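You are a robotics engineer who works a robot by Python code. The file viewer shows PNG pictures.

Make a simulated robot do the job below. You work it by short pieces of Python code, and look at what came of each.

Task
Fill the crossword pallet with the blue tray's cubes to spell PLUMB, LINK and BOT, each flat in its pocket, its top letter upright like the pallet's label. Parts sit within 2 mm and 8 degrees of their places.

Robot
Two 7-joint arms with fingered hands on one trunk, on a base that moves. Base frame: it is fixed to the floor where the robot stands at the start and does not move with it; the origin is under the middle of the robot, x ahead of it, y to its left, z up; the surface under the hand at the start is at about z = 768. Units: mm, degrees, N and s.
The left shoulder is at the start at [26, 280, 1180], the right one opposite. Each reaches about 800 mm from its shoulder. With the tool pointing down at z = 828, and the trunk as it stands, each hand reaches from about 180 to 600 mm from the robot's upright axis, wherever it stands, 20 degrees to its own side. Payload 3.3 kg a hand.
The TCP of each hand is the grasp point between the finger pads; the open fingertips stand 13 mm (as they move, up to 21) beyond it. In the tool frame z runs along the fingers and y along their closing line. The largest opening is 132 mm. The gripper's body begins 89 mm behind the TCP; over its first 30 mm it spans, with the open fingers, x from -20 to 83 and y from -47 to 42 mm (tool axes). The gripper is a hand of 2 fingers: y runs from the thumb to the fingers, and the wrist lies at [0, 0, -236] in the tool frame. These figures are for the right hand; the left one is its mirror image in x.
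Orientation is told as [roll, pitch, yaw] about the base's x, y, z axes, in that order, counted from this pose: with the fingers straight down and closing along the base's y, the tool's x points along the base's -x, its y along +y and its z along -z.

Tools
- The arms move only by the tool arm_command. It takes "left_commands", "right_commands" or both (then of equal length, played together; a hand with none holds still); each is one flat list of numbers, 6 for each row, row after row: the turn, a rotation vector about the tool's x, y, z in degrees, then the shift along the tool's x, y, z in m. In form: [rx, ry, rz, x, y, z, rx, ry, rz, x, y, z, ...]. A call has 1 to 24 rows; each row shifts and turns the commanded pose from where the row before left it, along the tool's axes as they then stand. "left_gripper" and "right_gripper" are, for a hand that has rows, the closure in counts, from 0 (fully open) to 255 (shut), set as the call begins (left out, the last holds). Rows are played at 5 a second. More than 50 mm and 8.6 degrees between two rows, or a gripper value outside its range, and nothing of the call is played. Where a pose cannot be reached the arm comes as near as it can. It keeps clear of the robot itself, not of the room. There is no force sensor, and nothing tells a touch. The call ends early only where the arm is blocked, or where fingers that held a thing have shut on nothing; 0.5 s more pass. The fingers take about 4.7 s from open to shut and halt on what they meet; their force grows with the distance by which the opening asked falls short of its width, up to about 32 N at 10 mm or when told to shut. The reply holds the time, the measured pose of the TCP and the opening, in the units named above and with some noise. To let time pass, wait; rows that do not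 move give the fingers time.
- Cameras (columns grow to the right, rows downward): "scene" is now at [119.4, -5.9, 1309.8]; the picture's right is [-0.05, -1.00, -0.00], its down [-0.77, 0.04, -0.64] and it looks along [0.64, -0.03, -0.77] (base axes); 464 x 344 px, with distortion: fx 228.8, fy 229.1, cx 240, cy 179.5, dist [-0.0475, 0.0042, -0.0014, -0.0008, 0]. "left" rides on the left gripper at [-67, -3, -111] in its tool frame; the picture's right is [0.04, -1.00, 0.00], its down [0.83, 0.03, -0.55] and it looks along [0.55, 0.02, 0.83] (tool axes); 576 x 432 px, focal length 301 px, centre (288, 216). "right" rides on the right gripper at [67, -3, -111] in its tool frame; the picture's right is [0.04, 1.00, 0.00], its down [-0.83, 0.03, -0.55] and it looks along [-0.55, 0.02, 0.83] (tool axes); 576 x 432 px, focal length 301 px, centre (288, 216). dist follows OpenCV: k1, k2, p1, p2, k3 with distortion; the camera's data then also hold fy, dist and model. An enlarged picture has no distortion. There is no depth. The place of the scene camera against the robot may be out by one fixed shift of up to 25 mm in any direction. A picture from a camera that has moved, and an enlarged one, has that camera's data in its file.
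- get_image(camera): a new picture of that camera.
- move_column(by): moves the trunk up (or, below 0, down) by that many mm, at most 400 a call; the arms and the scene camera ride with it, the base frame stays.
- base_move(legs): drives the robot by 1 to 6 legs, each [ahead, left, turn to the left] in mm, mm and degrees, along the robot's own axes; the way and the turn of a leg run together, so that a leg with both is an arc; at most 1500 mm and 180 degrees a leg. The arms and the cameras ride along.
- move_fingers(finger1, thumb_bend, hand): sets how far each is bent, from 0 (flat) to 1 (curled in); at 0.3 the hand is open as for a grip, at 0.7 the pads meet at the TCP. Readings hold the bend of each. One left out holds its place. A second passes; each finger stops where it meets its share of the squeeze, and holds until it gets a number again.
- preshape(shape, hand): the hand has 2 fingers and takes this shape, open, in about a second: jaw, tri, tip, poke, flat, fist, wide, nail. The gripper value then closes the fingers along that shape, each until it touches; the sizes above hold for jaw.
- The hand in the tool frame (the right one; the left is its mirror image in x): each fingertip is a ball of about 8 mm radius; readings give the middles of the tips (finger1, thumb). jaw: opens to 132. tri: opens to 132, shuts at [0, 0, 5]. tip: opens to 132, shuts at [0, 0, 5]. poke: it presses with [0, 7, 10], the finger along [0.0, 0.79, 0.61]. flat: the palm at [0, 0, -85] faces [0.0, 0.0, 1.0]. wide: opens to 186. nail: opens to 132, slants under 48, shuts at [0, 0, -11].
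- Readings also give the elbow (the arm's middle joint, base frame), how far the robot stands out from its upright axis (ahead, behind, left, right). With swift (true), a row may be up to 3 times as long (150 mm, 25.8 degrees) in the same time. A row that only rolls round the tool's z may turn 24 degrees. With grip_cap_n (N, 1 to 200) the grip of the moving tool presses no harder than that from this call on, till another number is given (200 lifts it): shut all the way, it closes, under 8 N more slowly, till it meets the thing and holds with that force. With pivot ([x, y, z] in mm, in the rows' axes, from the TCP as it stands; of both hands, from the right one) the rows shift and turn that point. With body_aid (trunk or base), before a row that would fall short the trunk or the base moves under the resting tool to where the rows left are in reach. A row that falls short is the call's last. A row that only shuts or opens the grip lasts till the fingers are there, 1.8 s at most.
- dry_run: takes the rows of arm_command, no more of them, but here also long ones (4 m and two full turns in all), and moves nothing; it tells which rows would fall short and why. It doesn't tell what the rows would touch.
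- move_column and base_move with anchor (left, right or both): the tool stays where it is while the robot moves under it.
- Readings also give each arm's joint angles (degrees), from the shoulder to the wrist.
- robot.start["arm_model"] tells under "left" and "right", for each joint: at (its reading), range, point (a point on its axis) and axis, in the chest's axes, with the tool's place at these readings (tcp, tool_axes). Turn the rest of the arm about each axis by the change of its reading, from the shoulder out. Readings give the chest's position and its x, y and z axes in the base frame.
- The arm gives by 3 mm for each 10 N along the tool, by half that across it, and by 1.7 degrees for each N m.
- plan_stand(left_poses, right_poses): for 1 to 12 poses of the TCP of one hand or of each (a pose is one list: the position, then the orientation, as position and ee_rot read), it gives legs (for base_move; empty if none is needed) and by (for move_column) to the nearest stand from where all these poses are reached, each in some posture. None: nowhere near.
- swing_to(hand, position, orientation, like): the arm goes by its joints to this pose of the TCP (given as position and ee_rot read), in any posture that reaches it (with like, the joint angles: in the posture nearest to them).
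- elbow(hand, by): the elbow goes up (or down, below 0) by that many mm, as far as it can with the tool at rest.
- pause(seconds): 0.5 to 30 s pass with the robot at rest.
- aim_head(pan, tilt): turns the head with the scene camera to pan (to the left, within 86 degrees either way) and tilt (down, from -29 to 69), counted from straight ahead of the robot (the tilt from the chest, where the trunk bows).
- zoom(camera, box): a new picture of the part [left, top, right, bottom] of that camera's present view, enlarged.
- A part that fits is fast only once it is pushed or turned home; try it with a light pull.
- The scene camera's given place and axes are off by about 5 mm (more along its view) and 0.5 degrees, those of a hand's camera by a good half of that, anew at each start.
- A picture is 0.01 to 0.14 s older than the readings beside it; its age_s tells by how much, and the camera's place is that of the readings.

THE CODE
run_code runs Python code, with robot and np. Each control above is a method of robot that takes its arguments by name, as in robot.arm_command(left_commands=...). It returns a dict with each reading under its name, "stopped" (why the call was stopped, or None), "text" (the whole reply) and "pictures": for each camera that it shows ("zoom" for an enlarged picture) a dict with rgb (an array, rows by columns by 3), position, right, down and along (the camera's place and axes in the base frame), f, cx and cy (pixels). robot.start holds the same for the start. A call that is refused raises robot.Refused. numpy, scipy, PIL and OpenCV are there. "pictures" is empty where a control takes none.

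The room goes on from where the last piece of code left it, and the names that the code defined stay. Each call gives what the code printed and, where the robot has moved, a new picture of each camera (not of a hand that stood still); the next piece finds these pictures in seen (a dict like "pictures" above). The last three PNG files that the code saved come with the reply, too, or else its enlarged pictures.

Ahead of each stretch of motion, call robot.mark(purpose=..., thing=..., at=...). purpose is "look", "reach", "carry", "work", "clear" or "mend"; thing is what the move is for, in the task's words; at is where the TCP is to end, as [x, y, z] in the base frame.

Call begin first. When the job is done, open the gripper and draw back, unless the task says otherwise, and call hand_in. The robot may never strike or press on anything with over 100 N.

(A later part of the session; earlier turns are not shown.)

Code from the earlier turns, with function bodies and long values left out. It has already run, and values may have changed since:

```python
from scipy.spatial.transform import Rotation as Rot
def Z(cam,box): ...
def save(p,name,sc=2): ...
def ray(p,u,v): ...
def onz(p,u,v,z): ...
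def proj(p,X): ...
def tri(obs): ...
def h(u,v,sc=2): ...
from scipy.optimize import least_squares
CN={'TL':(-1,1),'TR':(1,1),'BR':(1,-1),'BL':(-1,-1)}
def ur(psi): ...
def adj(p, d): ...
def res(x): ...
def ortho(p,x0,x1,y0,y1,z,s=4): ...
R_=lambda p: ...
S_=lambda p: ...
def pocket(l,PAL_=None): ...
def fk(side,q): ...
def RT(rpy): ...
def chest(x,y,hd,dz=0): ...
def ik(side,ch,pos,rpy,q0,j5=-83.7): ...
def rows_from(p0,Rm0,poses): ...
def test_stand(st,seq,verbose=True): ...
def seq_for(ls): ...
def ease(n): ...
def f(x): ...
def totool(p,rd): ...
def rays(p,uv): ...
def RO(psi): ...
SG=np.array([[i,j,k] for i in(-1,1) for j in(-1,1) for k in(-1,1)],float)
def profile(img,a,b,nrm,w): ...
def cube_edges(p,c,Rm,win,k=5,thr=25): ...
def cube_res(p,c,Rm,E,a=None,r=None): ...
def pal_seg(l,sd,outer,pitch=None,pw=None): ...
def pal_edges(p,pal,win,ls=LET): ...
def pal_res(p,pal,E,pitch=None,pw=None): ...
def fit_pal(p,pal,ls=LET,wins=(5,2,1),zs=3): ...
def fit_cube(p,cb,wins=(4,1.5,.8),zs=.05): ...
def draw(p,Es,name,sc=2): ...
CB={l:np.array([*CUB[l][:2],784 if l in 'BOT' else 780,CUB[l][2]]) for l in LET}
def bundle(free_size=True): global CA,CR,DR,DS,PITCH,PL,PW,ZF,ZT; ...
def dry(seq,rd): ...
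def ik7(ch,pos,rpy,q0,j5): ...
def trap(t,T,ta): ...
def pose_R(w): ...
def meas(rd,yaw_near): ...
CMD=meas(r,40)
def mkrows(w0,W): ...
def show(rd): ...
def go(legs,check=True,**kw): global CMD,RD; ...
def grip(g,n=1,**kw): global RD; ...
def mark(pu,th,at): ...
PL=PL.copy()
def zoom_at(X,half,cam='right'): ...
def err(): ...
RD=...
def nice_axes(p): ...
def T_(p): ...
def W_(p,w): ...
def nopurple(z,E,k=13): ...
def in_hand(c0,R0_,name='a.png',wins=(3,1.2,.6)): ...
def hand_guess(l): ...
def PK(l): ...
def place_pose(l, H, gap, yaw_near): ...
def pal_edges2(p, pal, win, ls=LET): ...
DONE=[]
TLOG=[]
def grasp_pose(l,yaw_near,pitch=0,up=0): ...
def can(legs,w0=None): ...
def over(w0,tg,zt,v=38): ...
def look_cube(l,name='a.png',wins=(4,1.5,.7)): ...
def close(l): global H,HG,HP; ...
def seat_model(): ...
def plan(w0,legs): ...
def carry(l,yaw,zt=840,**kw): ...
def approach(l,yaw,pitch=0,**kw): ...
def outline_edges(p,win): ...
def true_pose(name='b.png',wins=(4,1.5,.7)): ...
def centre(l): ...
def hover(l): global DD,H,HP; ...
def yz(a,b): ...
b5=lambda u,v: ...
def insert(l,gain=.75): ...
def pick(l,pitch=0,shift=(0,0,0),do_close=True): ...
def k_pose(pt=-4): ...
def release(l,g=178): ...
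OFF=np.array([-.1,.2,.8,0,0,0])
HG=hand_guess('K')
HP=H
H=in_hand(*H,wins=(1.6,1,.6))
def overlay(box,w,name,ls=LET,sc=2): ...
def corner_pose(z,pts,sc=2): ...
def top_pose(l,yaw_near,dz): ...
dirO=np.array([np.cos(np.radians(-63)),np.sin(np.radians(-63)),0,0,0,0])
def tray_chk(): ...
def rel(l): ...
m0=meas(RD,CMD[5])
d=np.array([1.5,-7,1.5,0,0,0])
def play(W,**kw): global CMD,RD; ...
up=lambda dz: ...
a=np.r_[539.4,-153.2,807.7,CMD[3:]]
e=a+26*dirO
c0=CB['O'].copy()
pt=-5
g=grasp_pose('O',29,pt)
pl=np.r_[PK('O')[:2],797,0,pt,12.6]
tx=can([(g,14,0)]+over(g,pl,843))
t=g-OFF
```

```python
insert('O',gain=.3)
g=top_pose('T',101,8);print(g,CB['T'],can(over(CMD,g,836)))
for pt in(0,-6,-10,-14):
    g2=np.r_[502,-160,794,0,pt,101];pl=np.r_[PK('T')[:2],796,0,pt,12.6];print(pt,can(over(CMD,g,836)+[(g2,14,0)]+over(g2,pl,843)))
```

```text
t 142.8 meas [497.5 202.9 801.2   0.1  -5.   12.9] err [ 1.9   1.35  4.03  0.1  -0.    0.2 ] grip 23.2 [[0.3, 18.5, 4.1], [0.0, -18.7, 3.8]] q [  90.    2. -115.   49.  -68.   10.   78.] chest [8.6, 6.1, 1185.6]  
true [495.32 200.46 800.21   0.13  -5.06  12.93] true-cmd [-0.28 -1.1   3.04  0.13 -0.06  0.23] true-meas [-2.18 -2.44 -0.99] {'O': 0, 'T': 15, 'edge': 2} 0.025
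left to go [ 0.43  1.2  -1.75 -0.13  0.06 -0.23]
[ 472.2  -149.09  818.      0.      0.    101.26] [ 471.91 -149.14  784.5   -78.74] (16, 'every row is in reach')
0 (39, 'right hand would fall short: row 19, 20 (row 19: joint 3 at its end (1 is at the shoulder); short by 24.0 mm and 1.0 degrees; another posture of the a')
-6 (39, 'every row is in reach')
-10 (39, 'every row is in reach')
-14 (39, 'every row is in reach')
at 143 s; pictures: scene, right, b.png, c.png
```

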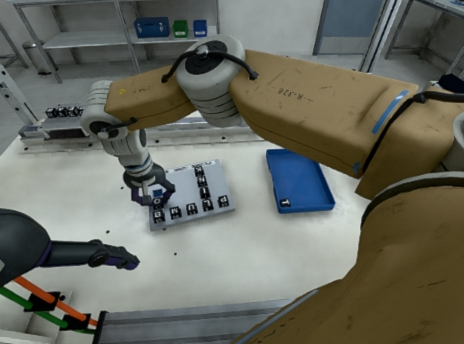

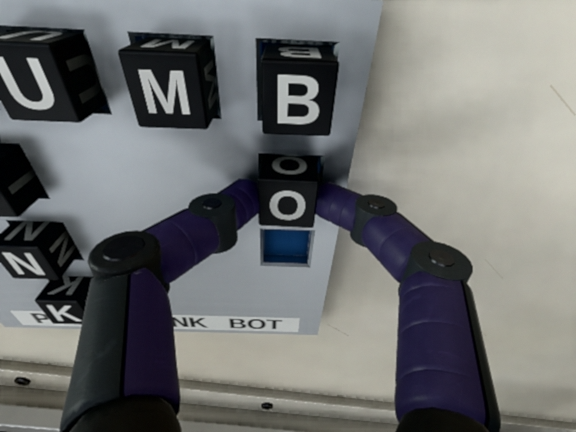

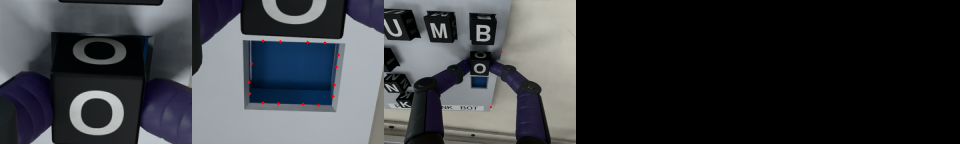

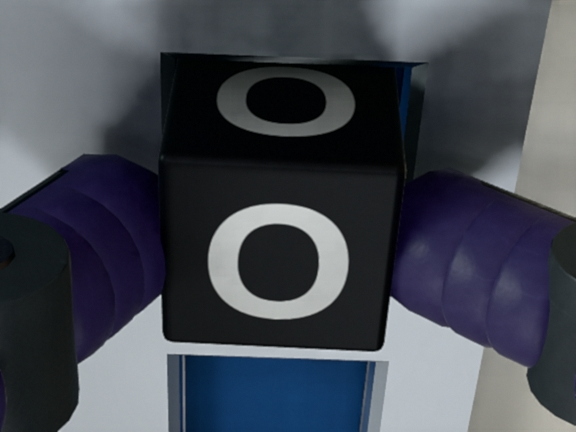

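```python
release('O')
go([(CMD+up(30),18,0)])
dirT=np.array([np.cos(np.radians(-13)),np.sin(np.radians(-13)),0,0,0,0])
g=top_pose('T',101,1)-3*dirT;mark('reach','cube T',g)
t=g-OFF+up(10);b=t.copy();b[2]=836
go([(b,38,0),(t,14,2.2)],right_gripper=255)
zT=zoom_at(CB['T'][:3],32);p=W_(zT,meas(RD,CMD[5]));c=CB['T']
draw(zT,[proj(p,c[:3]+(SG*12.1)@RO(c[3]).T)],'a.png',2)
```

```text
t 143.8 meas [497.4 202.9 801.3   0.2  -5.   13. ] err [ 1.8   1.35  4.13  0.2  -0.    0.3 ] grip 41.1 [[-0.2, 28.1, 5.8], [0.0, -27.5, 4.4]] q [  90.    2. -115.   49.  -68.    9.   78.] chest [8.5, 6.1, 1185.6]  
t 144.9 meas [496.  201.5 829.2   0.1  -5.2  12.8] err [ 0.4  -0.05  2.03  0.1  -0.2   0.1 ] grip 41.2 [[-0.2, 28.1, 5.8], [0.0, -27.5, 4.4]] q [  94.    4. -112.   54.  -72.    9.   80.] chest [8.5, 6.0, 1185.6]  
t 148.7 meas [ 471.6 -147.1  822.3   -0.3    0.   101.3] err [ 2.22  1.51  2.1  -0.3   0.    0.04] grip 0.0 [[0.6, 7.3, 5.1], [0.3, -6.2, 4.2]] q [ 110.   74. -128.  127.  -70.   -8.  -11.] chest [8.4, 4.1, 1184.0]
at 149 s; pictures: scene, right, a.png
```

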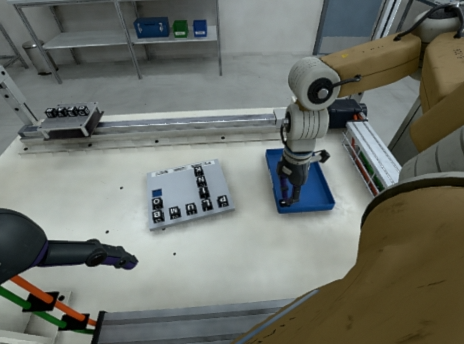

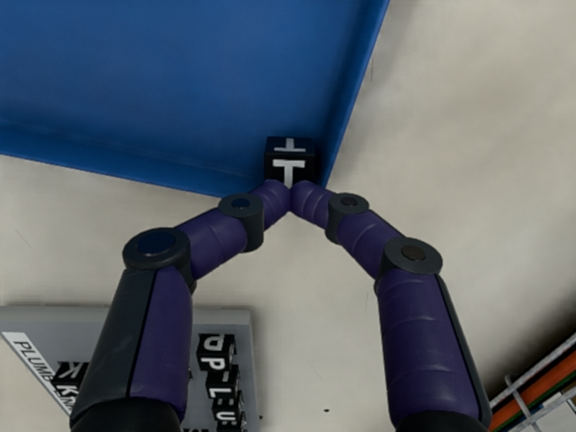

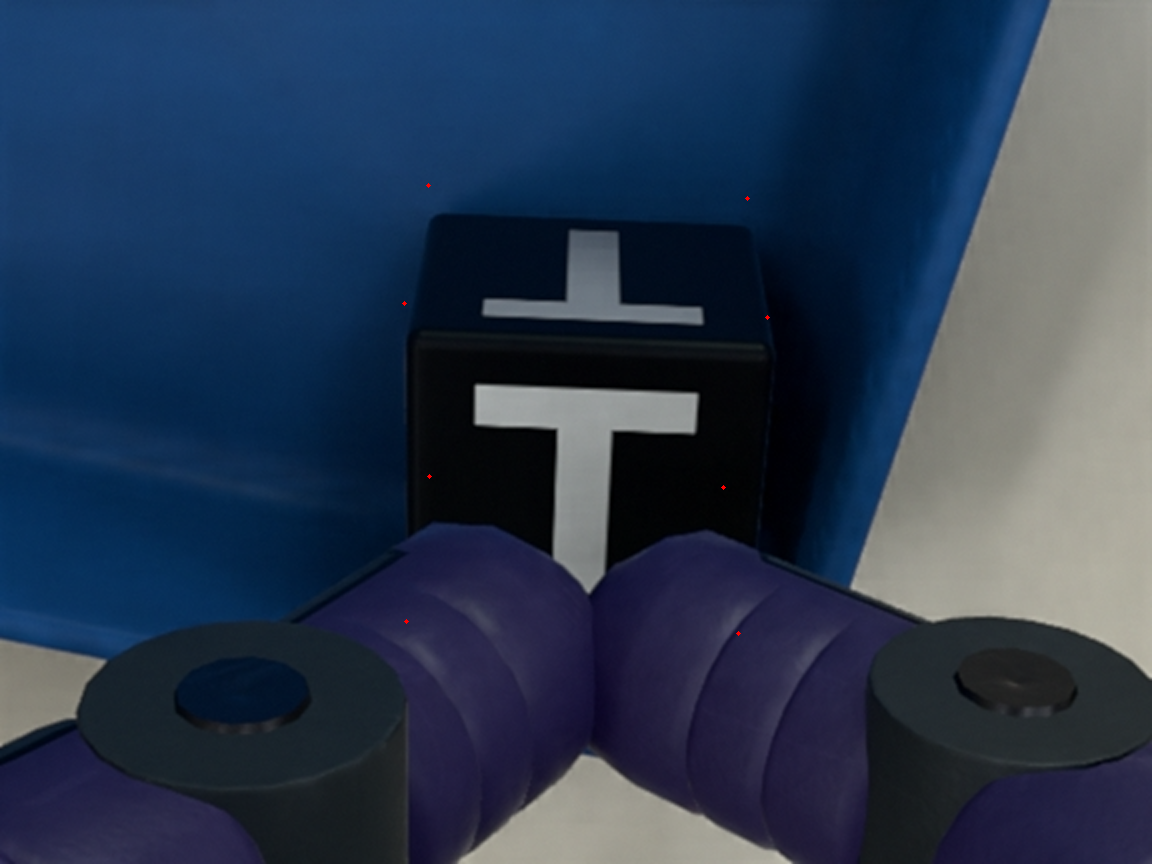

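```python
a=CMD.copy();a[0]-=1.6;a[1]+=1.6;a[2]=807.6;e=a+35*dirT;mark('work','cube T',e)
play([CMD+(a-CMD)*[.6,.6,.25,0,0,0],a+up(5),a+up(1.5),a,a+5*dirT,a+14*dirT,a+24*dirT,a+32*dirT,e,e+up(5),e+up(10)])
c0=CB['T'].copy();CB['T'][:2]+=27*dirT[:2];print(look_cube('T',wins=(5,2,1,.6)));print(CB['T']-c0,'rel',rel('T'));tray_chk()
```

```text
t 151.4 meas [ 502.9 -153.7  818.7   -0.3   -0.1  101.4] err [ 1.02  1.18  1.1  -0.3  -0.1   0.14] grip 0.0 [[0.6, 7.3, 5.1], [-0.3, -5.4, 3.5]] q [ 107.   75. -124.  118.  -71.   -6.  -19.] chest [8.5, 4.0, 1183.6]  
cube T [ 500.41 -154.6   782.78  -78.56] moved [ 2.19  0.62 -1.72  0.17] 27 0.03
True
[28.5  -5.45 -1.72  0.17] rel [ 0.45  2.81 35.91]
at 151 s; pictures: scene, right, a.png, t.png
```

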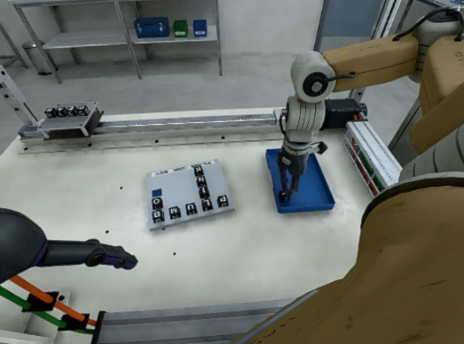

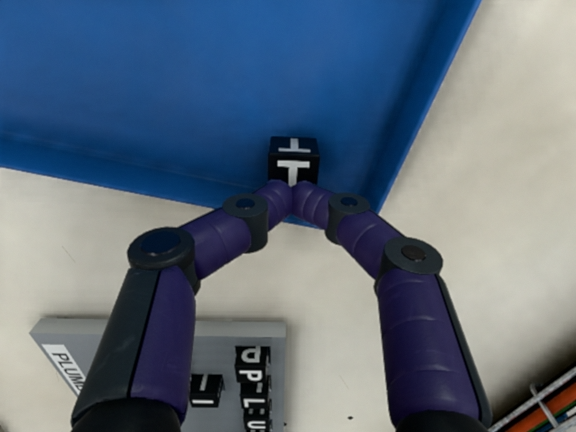

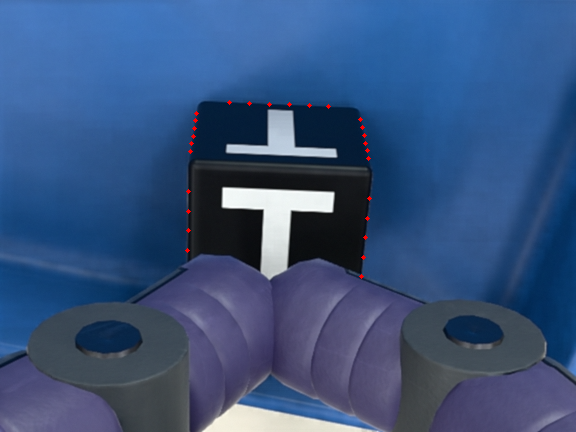

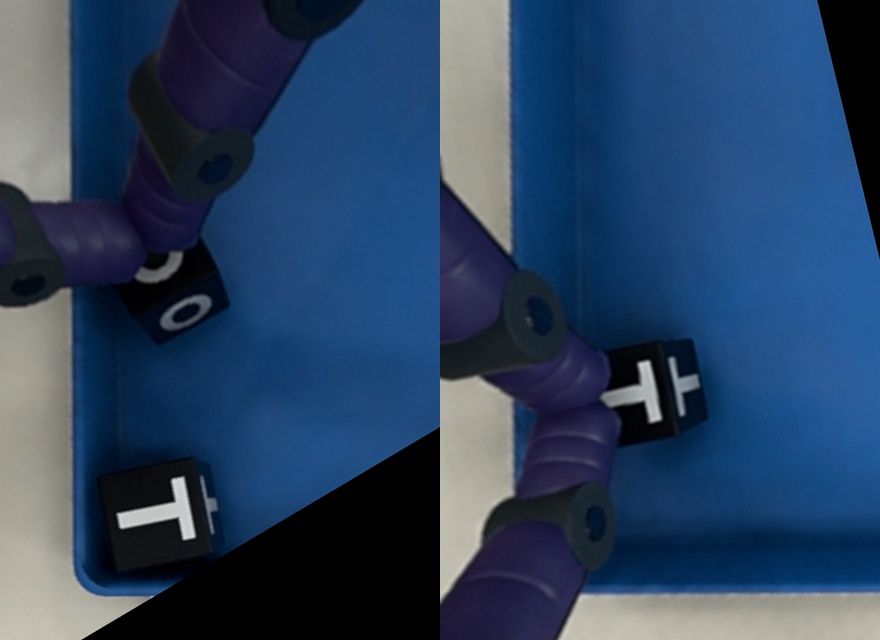

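```python
pt=-11
g=grasp_pose('T',101,pt);pl=np.r_[PK('T')[:2],797,0,pt,12.6];tx=can([(g,14,0)]+over(g,pl,843));print(tx);assert tx[1].startswith('every')
mark('reach','cube T',g)
t=g-OFF;t[2]=CMD[2]-1
play([CMD+(t-CMD)*e for e in ease(6)],right_gripper=182);assert look_cube('T') and RD['right_grip_width']>35
pick('T',pt,shift=(0,-.4,.6));carry('T',12.6,zt=843)
zo=overlay([190,15,410,180],TLOG[-1][2],'c.png')
```

```text
(23, 'every row is in reach')
t 152.9 meas [ 502.2 -153.1  818.4   -0.1  -10.8  101.5] err [ 0.54  2.32  1.8  -0.1   0.2   0.06] grip 38.2 [[0.0, 27.4, 5.2], [-0.4, -27.1, 3.8]] q [ 107.   86. -123.  116.  -64.   -1.  -32.] chest [8.5, 3.7, 1183.6]  
cube T [ 499.5  -153.6   785.18  -78.47] moved [-0.91  1.    2.4   0.09] 34 0.048
t 154.1 meas [ 500.8 -154.7  795.    -0.2  -10.7  101.5] err [ 0.73  1.73  0.6  -0.2   0.3  -0.03] grip 38.2 [[0.0, 27.4, 5.2], [-0.4, -27.1, 3.8]] q [ 102.   84. -125.  115.  -58.   -3.  -33.] chest [8.4, 3.6, 1183.6]  
cube T [ 500.17 -154.23  783.69  -78.95] moved [ 0.68 -0.63 -1.49 -0.48] 29 0.041
off [ 0.52 -0.17 -1.19  0.2  -0.3  -0.45]
t 155.4 meas [ 500.8 -154.6  795.    -0.2  -10.7  101.5] err [ 0.73  1.83  0.6  -0.2   0.3  -0.03] grip 22.8 [[-0.5, 16.5, 4.3], [0.8, -19.3, 4.1]] q [ 102.   84. -125.  115.  -58.   -3.  -33.] chest [8.5, 3.7, 1183.6]  
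in hand [ 1.51 -0.19 10.6  -1.14  0.83 -0.06] 34 0.023
guess [ 1.68  0.   11.19]
t 160.2 meas [538.2 213.5 812.9   0.2 -11.1  13.5] err [ 0.45  2.16  2.21  0.2  -0.1   0.36] grip 22.9 [[-0.5, 16.5, 4.3], [0.8, -19.3, 4.1]] q [  89.    0. -112.   40.  -69.    5.   70.] chest [8.1, 6.2, 1186.4]  
in hand [ 1.92 -0.11  9.78  0.18 -1.1   0.04] 32 0.005
true [538.96 213.01 807.76   0.19 -11.1   13.54] true-cmd [ 1.21  1.67 -2.93  0.19 -0.1   0.39] true-meas [ 0.76 -0.49 -5.14] {'T': 6, 'edge': 2} 0.024
to go [-0.75 -1.42 -8.89 -0.19  0.1  -0.39]
at 160 s; pictures: scene, right, a.png, b.png, c.png
```

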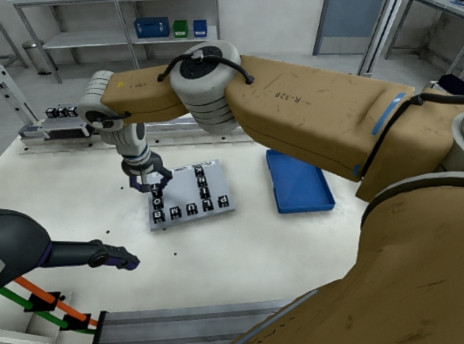

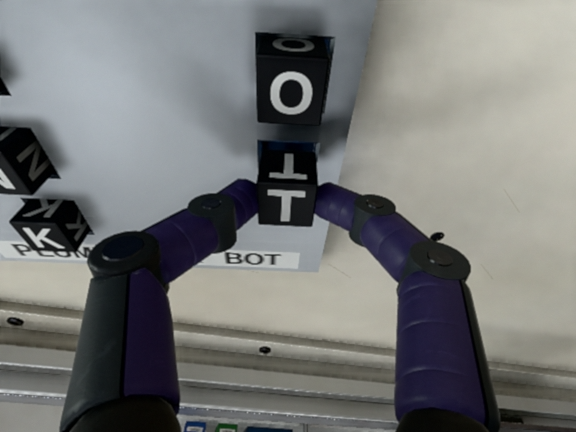

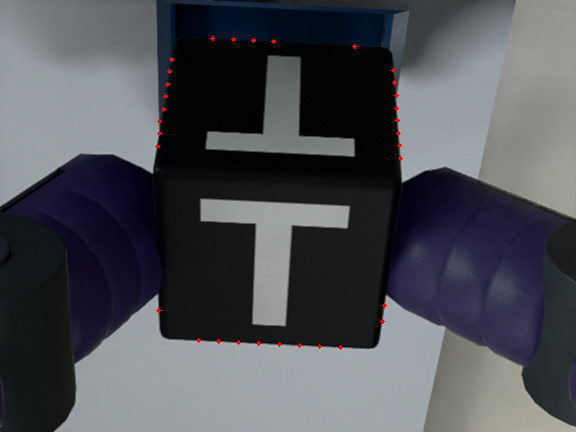

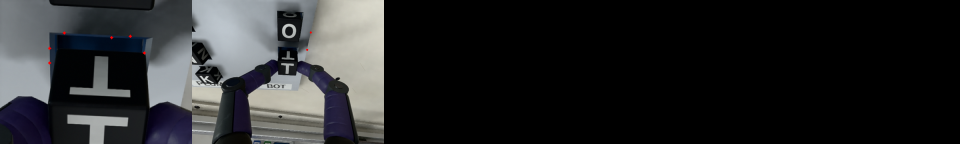

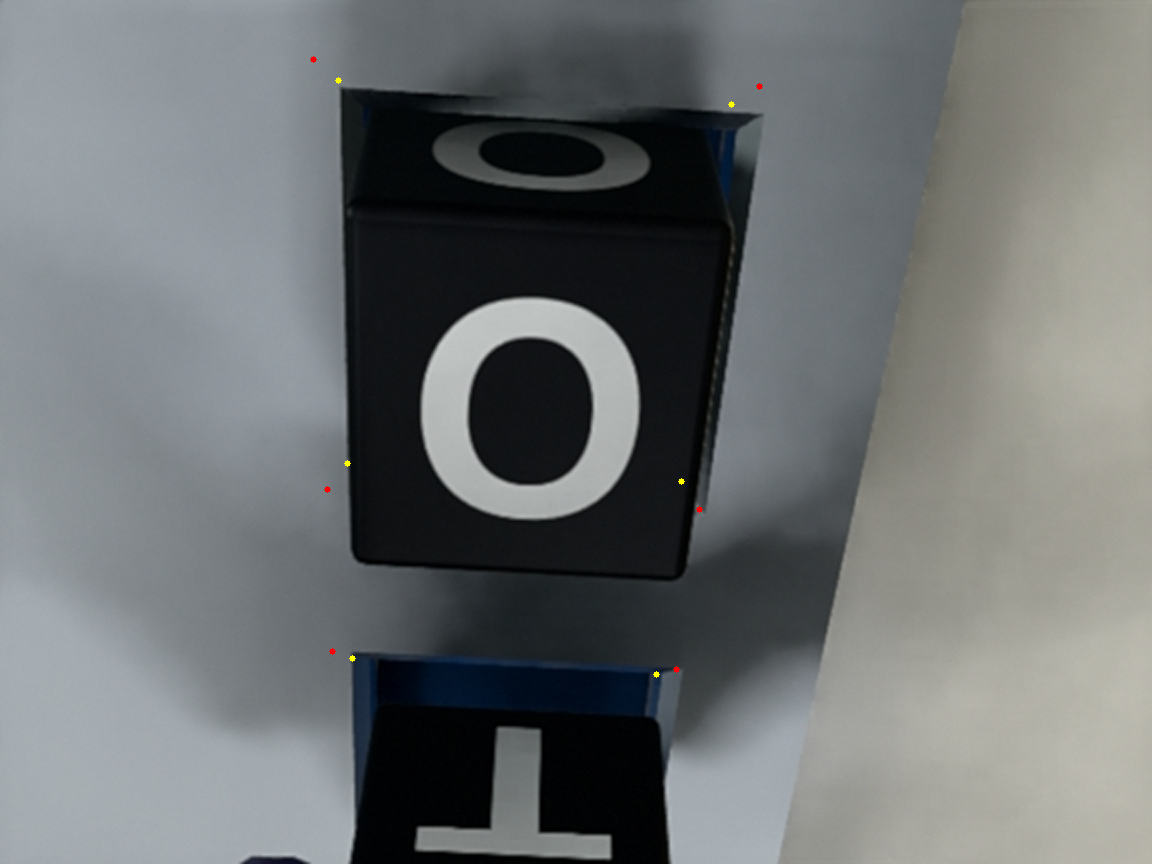

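```python
w=corner_pose(zo,[('O','TL',(340,87)),('O','TR',(764,114)),('O','BR',(705,513)),('T','TL',(351,652)),('T','TR',(682,669))])
DD=place_pose('T',HP,.6,CMD[5])-w;print(DD);assert np.abs(DD[:2]).max()<1.8
d=DD.copy();d[3:]=0;d[:2]*=.5;a=CMD+d;a[2]=CMD[2]
go([(a,6,0),(CMD+d,6,1.4)]);zo=overlay([190,15,410,180],w+DD,'c.png')
```

```text
true [536.63 211.22 812.38   0.24 -11.07  13.58] true-cmd [-1.12 -0.13  1.69  0.24 -0.07  0.44] rms px 0.39
[  1.59   0.38 -13.51  -0.24   0.07  -0.44]
t 161.5 meas [541.4 214.  801.7   0.  -11.2  13.5] err [ 2.86  2.47  4.52  0.   -0.2   0.36] grip 23.0 [[-0.5, 16.5, 4.3], [0.8, -19.3, 4.1]] q [  88.   -1. -113.   36.  -68.    5.   69.] chest [8.0, 6.1, 1186.5]
at 162 s; pictures: scene, right, c.png
```

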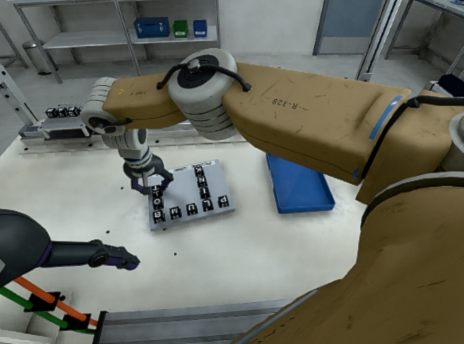

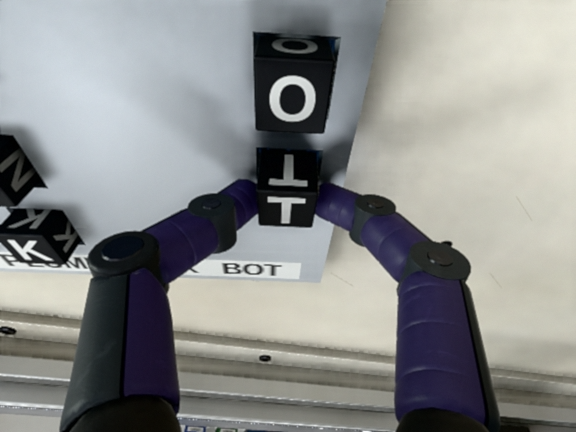

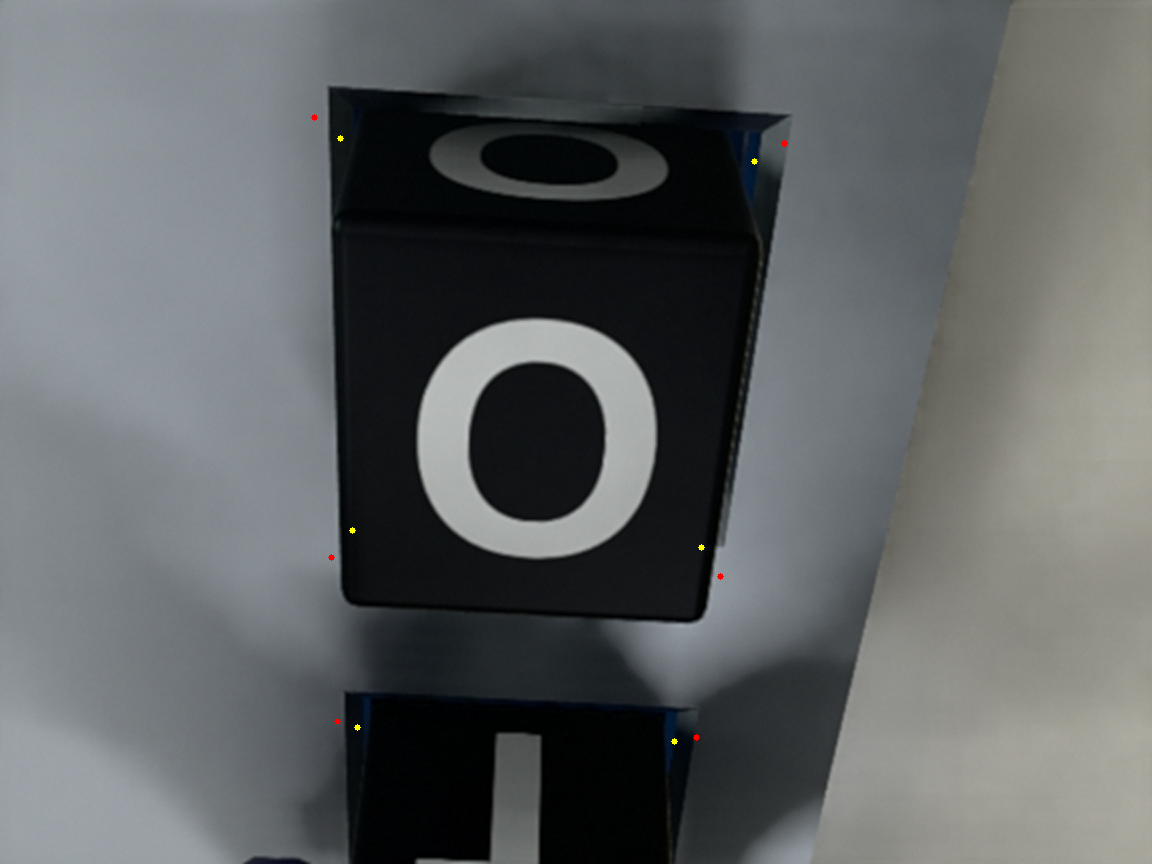

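```python
w=corner_pose(zo,[('O','TL',(329,86)),('O','TR',(792,114)),('O','BR',(725,546)),('T','TL',(345,691)),('T','TR',(698,709))])
print('left',place_pose('T',HP,0,CMD[5])-w)
z=Z('right',[218,140,362,248]);draw(z,[proj(T_(z),H[0]+(SG*12.1)@HP[1].T)],'a.png',2)
save(Z('scene',[130,170,190,230]),'b.png')
```

```text
true [539.22 211.51 801.81   0.03 -11.14  13.53] true-cmd [ 0.68 -0.02  4.63  0.03 -0.14  0.38] rms px 0.32
left [-1.01  0.09 -3.54 -0.03  0.14 -0.38]
at 162 s; pictures: a.png, b.png
```

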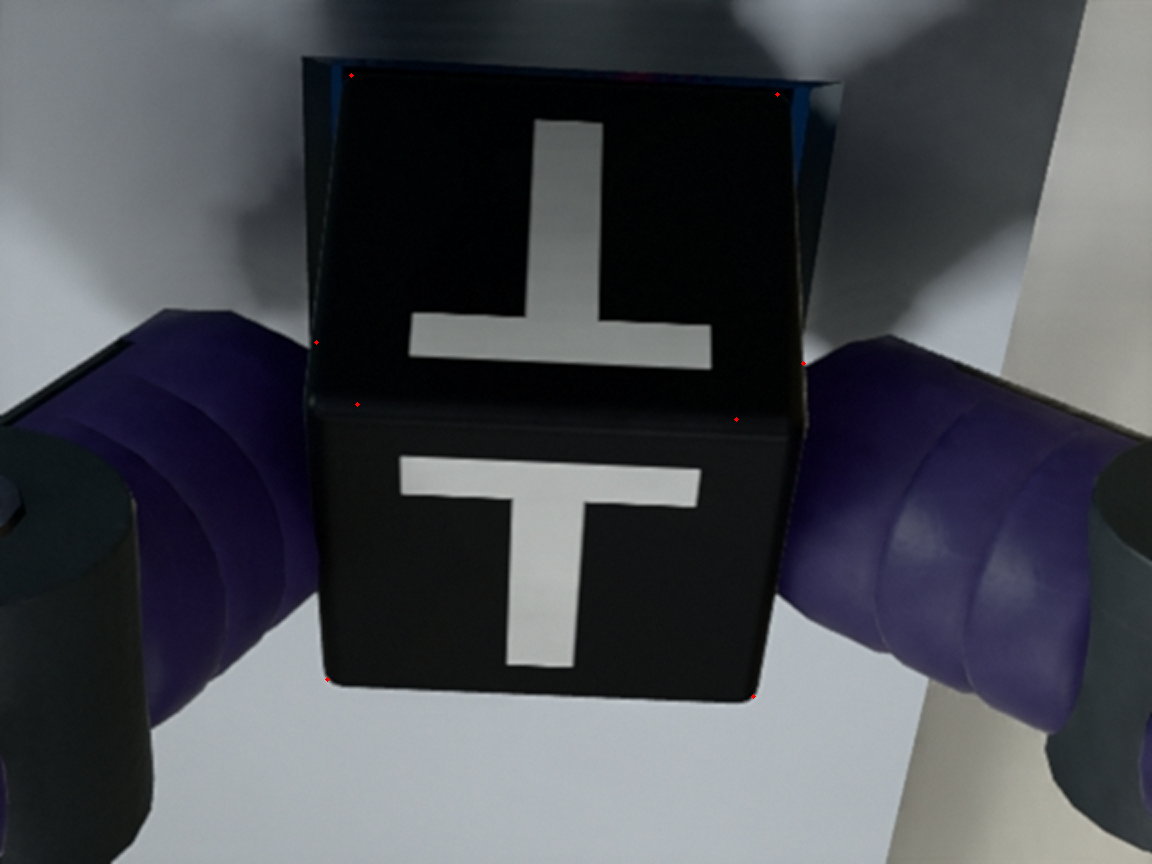

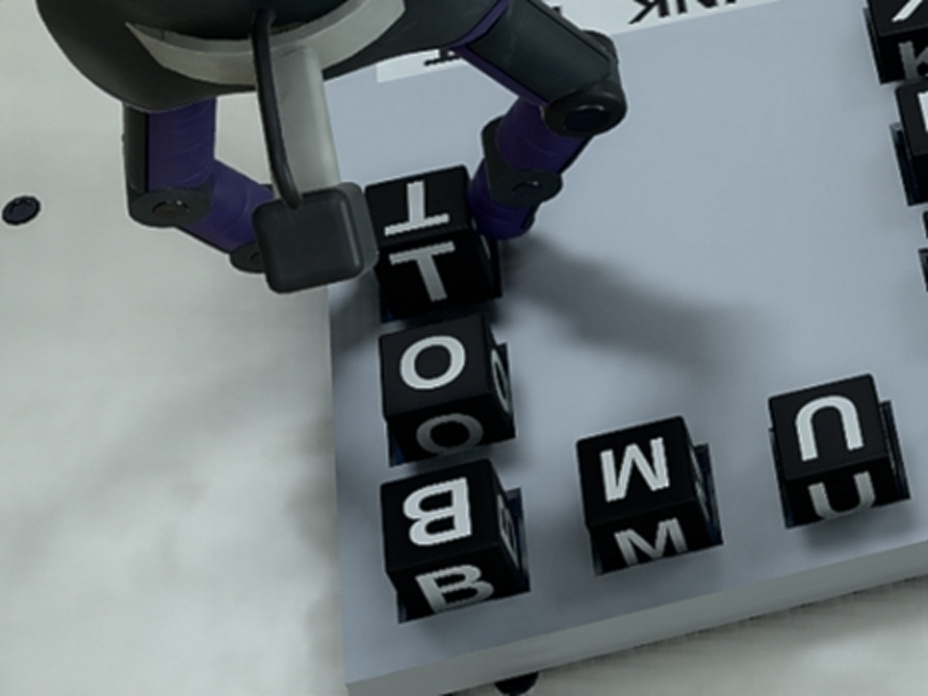

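```python
def hand_corners(z,pts,sc=2):
    p=T_(z);Rx=lambda x:Rot.from_rotvec(np.radians(x[3:])).as_matrix()@HG[1]
    V=np.array([[*CN[k.upper()],1 if k.isupper() else -1] for k in pts])*12.05;Q=np.array([h(*q,sc) for q in pts.values()])
    so=least_squares(lambda x:(proj(p,x[:3]+V@Rx(x).T)-Q).ravel(),np.r_[H[0],0,0,0]);print('corners',so.x,np.std(so.fun));return so.x[:3],Rx(so.x)
Hc=hand_corners(z,dict(tl=(349,70),tr=(785,89),TL=(314,402),TR=(800,424),BL=(328,683),BR=(754,699)))
Hn=in_hand(*Hc,wins=(.5,.3))
Rw=pose_R(w);V=w[:3]+(Hc[0]+(SG*12.5)@Hc[1].T)@Rw.T;print((V-PK('T'))@RO(PL[3]))
print(place_pose('T',Hc,0,CMD[5]),w)
```

```text
corners [ 2.51 -0.03  8.07 -0.35  8.92 -0.12] 0.7877245302140239
in hand [ 2.01 -0.05  8.61 -0.48 -1.38 -0.1 ] 17 0.009
[[-12.56 -10.65  -4.73]
 [-12.65 -14.47  19.98]
 [-12.82  14.06  -0.91]
 [-12.91  10.24  23.8 ]
 [ 12.44 -10.4   -4.6 ]
 [ 12.35 -14.22  20.11]
 [ 12.18  14.3   -0.78]
 [ 12.09  10.48  23.93]]
[537.82 211.47 796.75  -0.33 -19.92  13.04] [539.22 211.51 801.81   0.03 -11.14  13.53]
at 162 s; pictures: a.png
```

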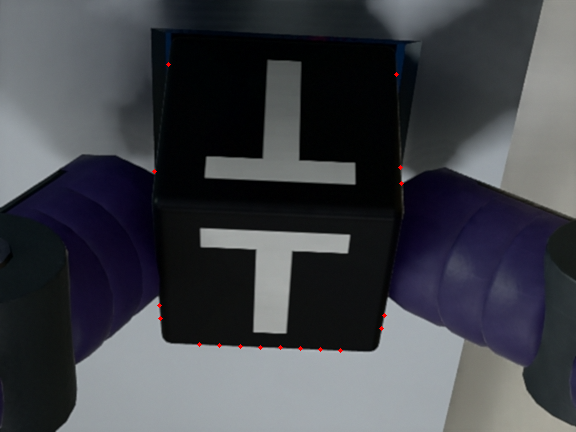

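```python
t=CMD.copy();t[0]=538.0;t[2]=800.2;t[4]=-19.3;mark('mend','cube T',[537.8,211.5,797.8])
go([(CMD+up(3),6,0),(t,6,1.5)])
zo=overlay([190,15,410,180],t+[0,0,1.8,0,0,.4],'c.png')
z=Z('right',[218,140,362,248]);draw(z,[proj(T_(z),Hc[0]+(SG*12.05)@Hc[1].T)],'a.png',2)
```

```text
t 163.1 meas [539.1 213.2 801.3  -0.2 -19.5  13.5] err [ 1.1   1.67  1.1  -0.2  -0.2   0.36] grip 23.0 [[-0.5, 16.5, 4.3], [0.8, -19.3, 4.1]] q [  88.    4. -110.   54.  -68.  -11.   80.] chest [8.1, 6.2, 1186.4]
at 163 s; pictures: scene, right, c.png, a.png
```

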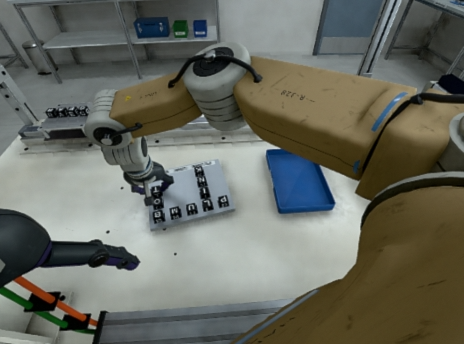

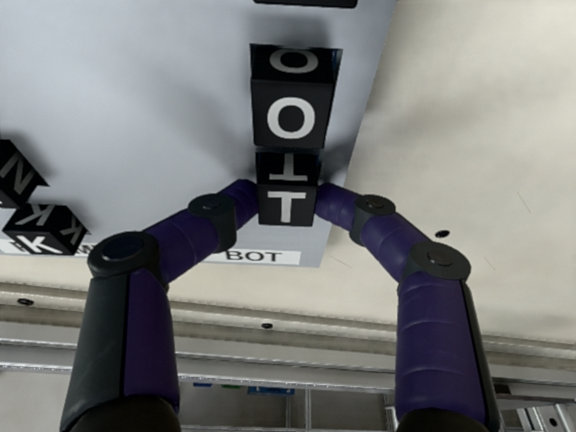

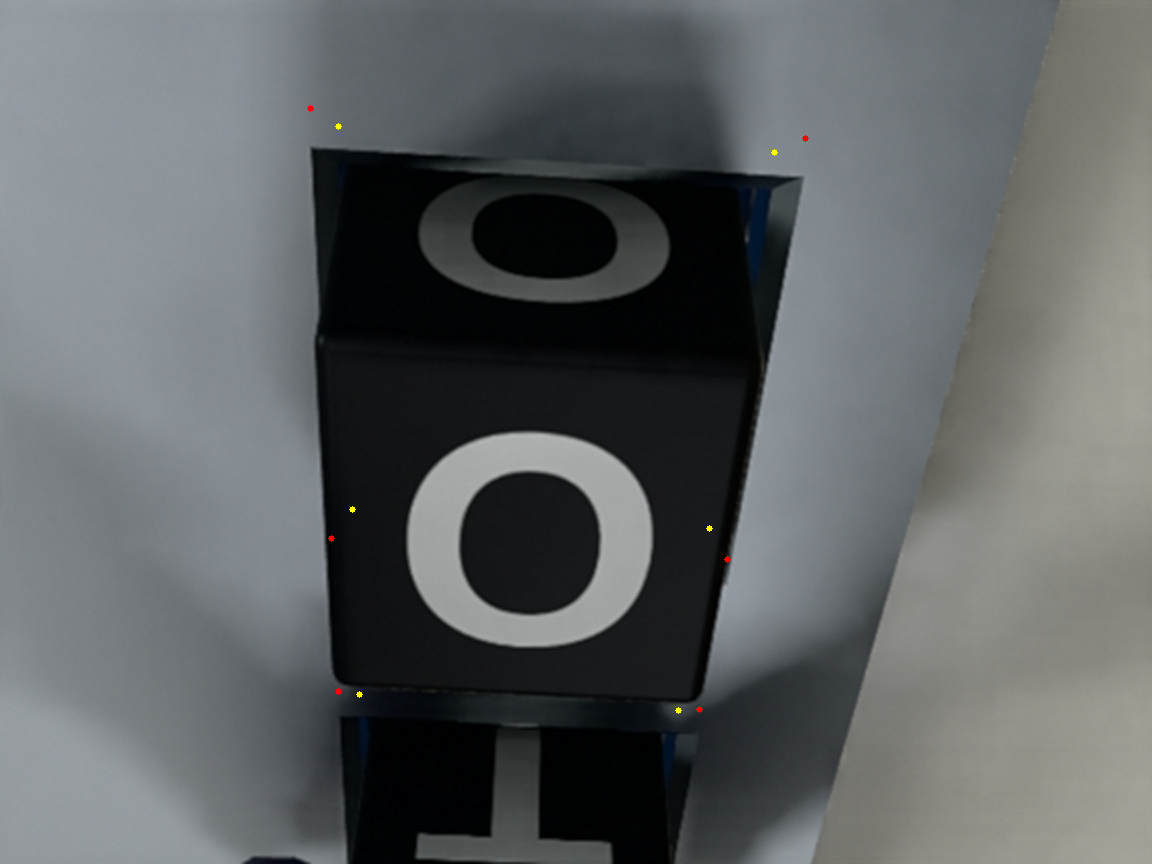

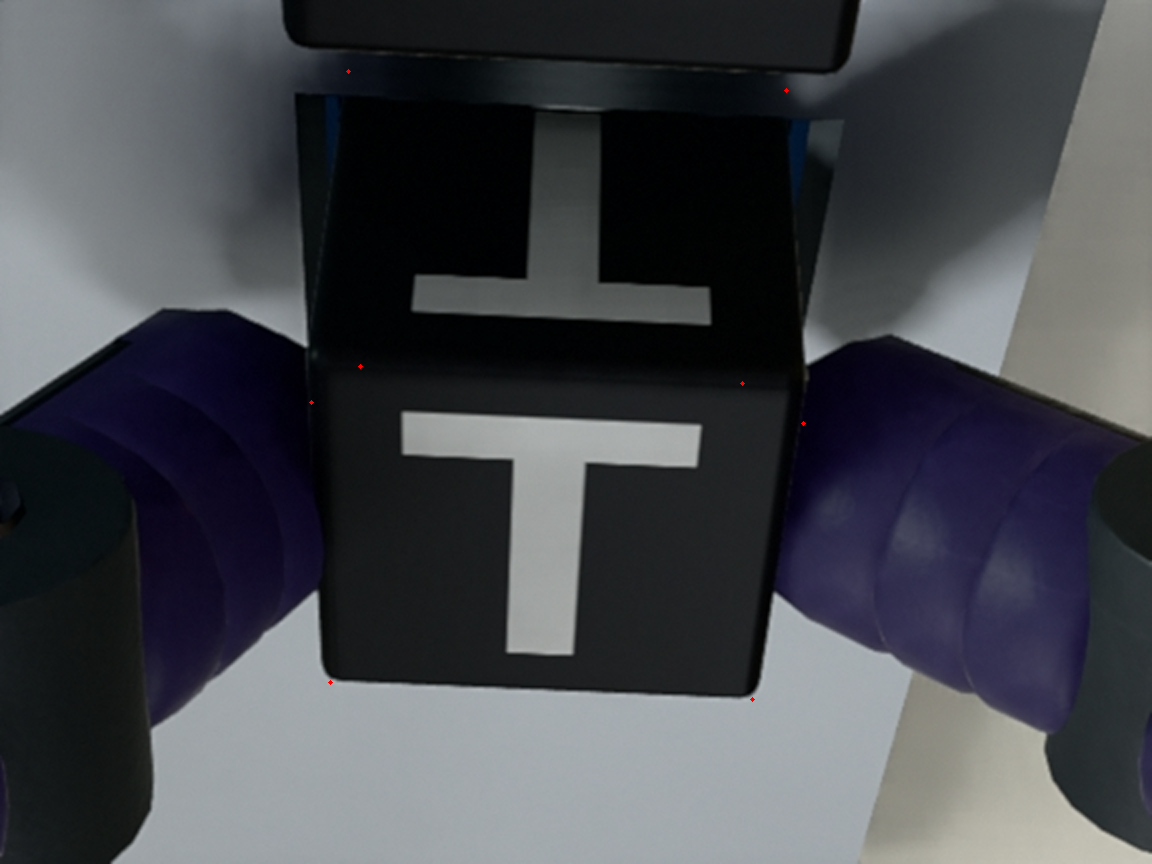

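```python
w=corner_pose(zo,[('O','TL',(311,147)),('O','TR',(803,177)),('O','BR',(726,585)),('T','TL',(340,716)),('T','TR',(698,734))])
# letter corners: learn them from the square seat seen before, then refit
def face_pt(Hh,q,ax,sc):
    p=T_(z);o,d=ray(p,*h(*q,sc));o=Hh[1].T@(o-Hh[0]);d=Hh[1].T@d;return o+d*(12.5-o[ax])/d[ax]
ref=[((400,456),2),((701,469),2),((506,664),2),((573,667),2),((412,312),1),((711,325),1),((409,356),1),((712,369),1)]
Hm=((Hc[0]+Hn[0])/2,Rot.from_matrix([Hc[1],Hn[1]]).mean().as_matrix())
GP=np.array([face_pt(Hm,q,ax,2) for q,ax in ref]);print(GP)
def glyph_fit(z,qs,sc=2):
    p=T_(z);Rx=lambda x:Rot.from_rotvec(np.radians(x[3:])).as_matrix()@HG[1];Q=np.array([h(*q,sc) for q in qs])
    so=least_squares(lambda x:(proj(p,x[:3]+GP@Rx(x).T)-Q).ravel(),np.r_[H[0],0,0,0]);print('glyph',so.x,np.std(so.fun));return so.x[:3],Rx(so.x)
Hg=glyph_fit(z,[(402,410),(702,424),(506,653),(574,656),(415,274),(710,287),(412,311),(711,325)])
V=w[:3]+(Hg[0]+(SG*12.5)@Hg[1].T)@pose_R(w).T;print((V-PK('T'))@RO(PL[3]));print(place_pose('T',Hg,0,CMD[5]),w)
```

```text
true [536.33 211.05 801.01  -0.15 -19.44  13.52] true-cmd [-1.67 -0.48  0.81 -0.15 -0.14  0.38] rms px 0.38
[[-7.68  8.62 12.5 ]
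 [ 7.43  8.62 12.5 ]
 [-2.03 -8.87 12.5 ]
 [ 1.72 -8.88 12.5 ]
 [-7.42 12.5   6.27]
 [ 7.67 12.5   6.25]
 [-7.38 12.5   9.28]
 [ 7.69 12.5   9.26]]
glyph [ 1.88  0.01  9.71 -0.81  0.93 -0.2 ] 0.23357261607664664
[[-12.19 -13.71  -3.47]
 [-12.51 -10.45  21.32]
 [-12.5   11.07  -6.73]
 [-12.81  14.33  18.05]
 [ 12.8  -13.37  -3.2 ]
 [ 12.49 -10.11  21.59]
 [ 12.5   11.42  -6.46]
 [ 12.19  14.67  18.33]]
[538.03 211.56 798.19  -0.77 -11.94  12.94] [536.33 211.05 801.01  -0.15 -19.44  13.52]
at 163 s; pictures: none, as the robot has not moved
```

```python
t=CMD+[.2,.1,-2.0,0,5.3,0];mark('mend','cube T',[538,211.5,798.6])
go([(t,6,0)])
zo=overlay([190,15,410,180],t+[0,0,1,0,0,.4],'c.png');z=Z('right',[218,140,362,248]);save(z,'a.png',1)
```

```text
t 163.9 meas [539.2 212.5 799.5  -0.1 -14.4  13.5] err [ 1.    0.87  1.3  -0.1  -0.4   0.36] grip 21.3 [[0.1, 18.1, 4.9], [0.8, -19.3, 4.1]] q [  87.    2. -111.   44.  -68.   -2.   73.] chest [8.1, 6.3, 1186.4]
at 164 s; pictures: scene, right, c.png, a.png
```

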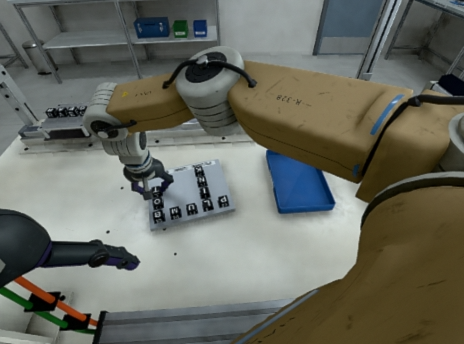

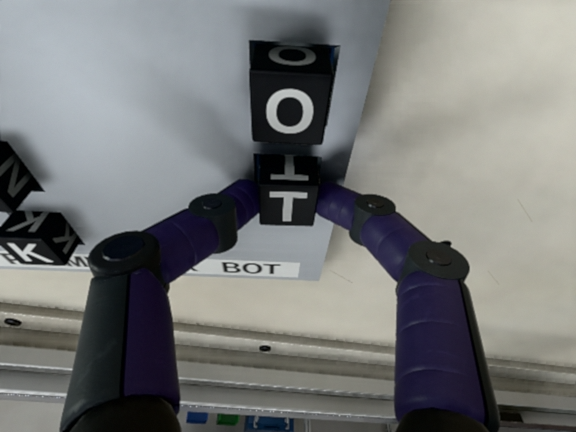

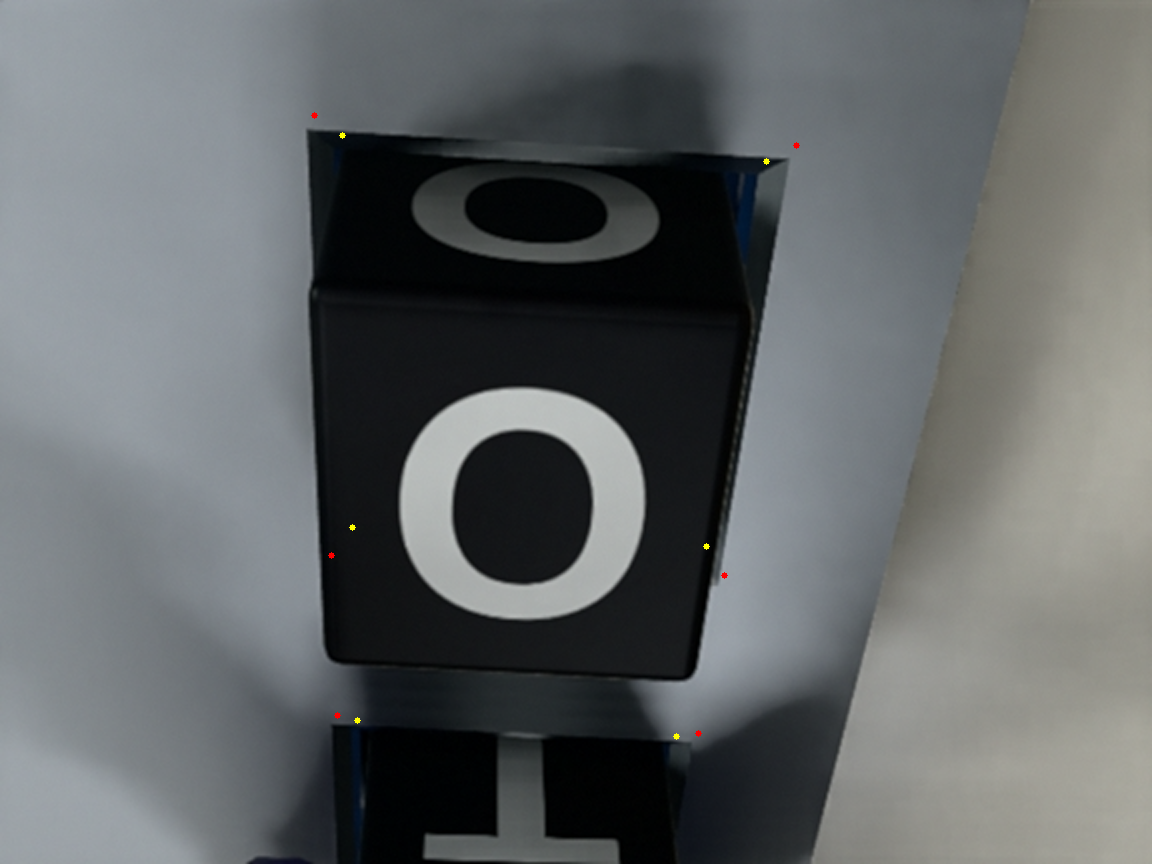

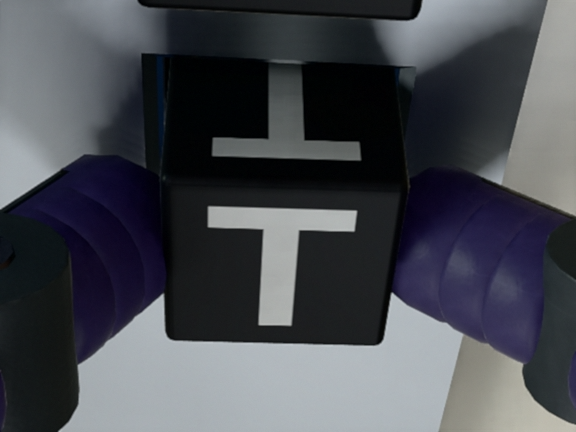

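```python
fin=np.array([490,110,960,0,0,12.7]);tx=can([(CMD+up(40),18,0),(fin,32,2)]);print(tx);assert tx[1].startswith('every')
mark('clear','cube T',fin);grip(178);DONE.append('T')
go([(CMD+up(40),18,0),(fin,24,2)],right_gripper=0)
zf=Z('right',[150,75,430,285]);save(zf,'a.png');save(Z('scene',[135,150,245,232]),'b.png')
```

```text
(10, 'every row is in reach')
t 164.9 meas [539.2 212.5 799.5  -0.1 -14.4  13.5] err [ 1.    0.87  1.3  -0.1  -0.4   0.36] grip 40.8 [[0.0, 28.1, 5.0], [0.5, -29.1, 3.6]] q [  87.    2. -111.   44.  -68.   -2.   73.] chest [8.1, 6.2, 1186.4]  
t 167.9 meas [490.2 109.3 965.2   0.2   0.   12.7] err [ 0.2 -0.7  5.2  0.2  0.   0. ] grip 130.3 [[-0.1, 74.0, 4.8], [-0.4, -74.5, 3.9]] q [ 120.   22. -119.   88.  -73.   26.   91.] chest [9.7, 5.5, 1183.7]
at 168 s; pictures: scene, right, a.png, b.png
```

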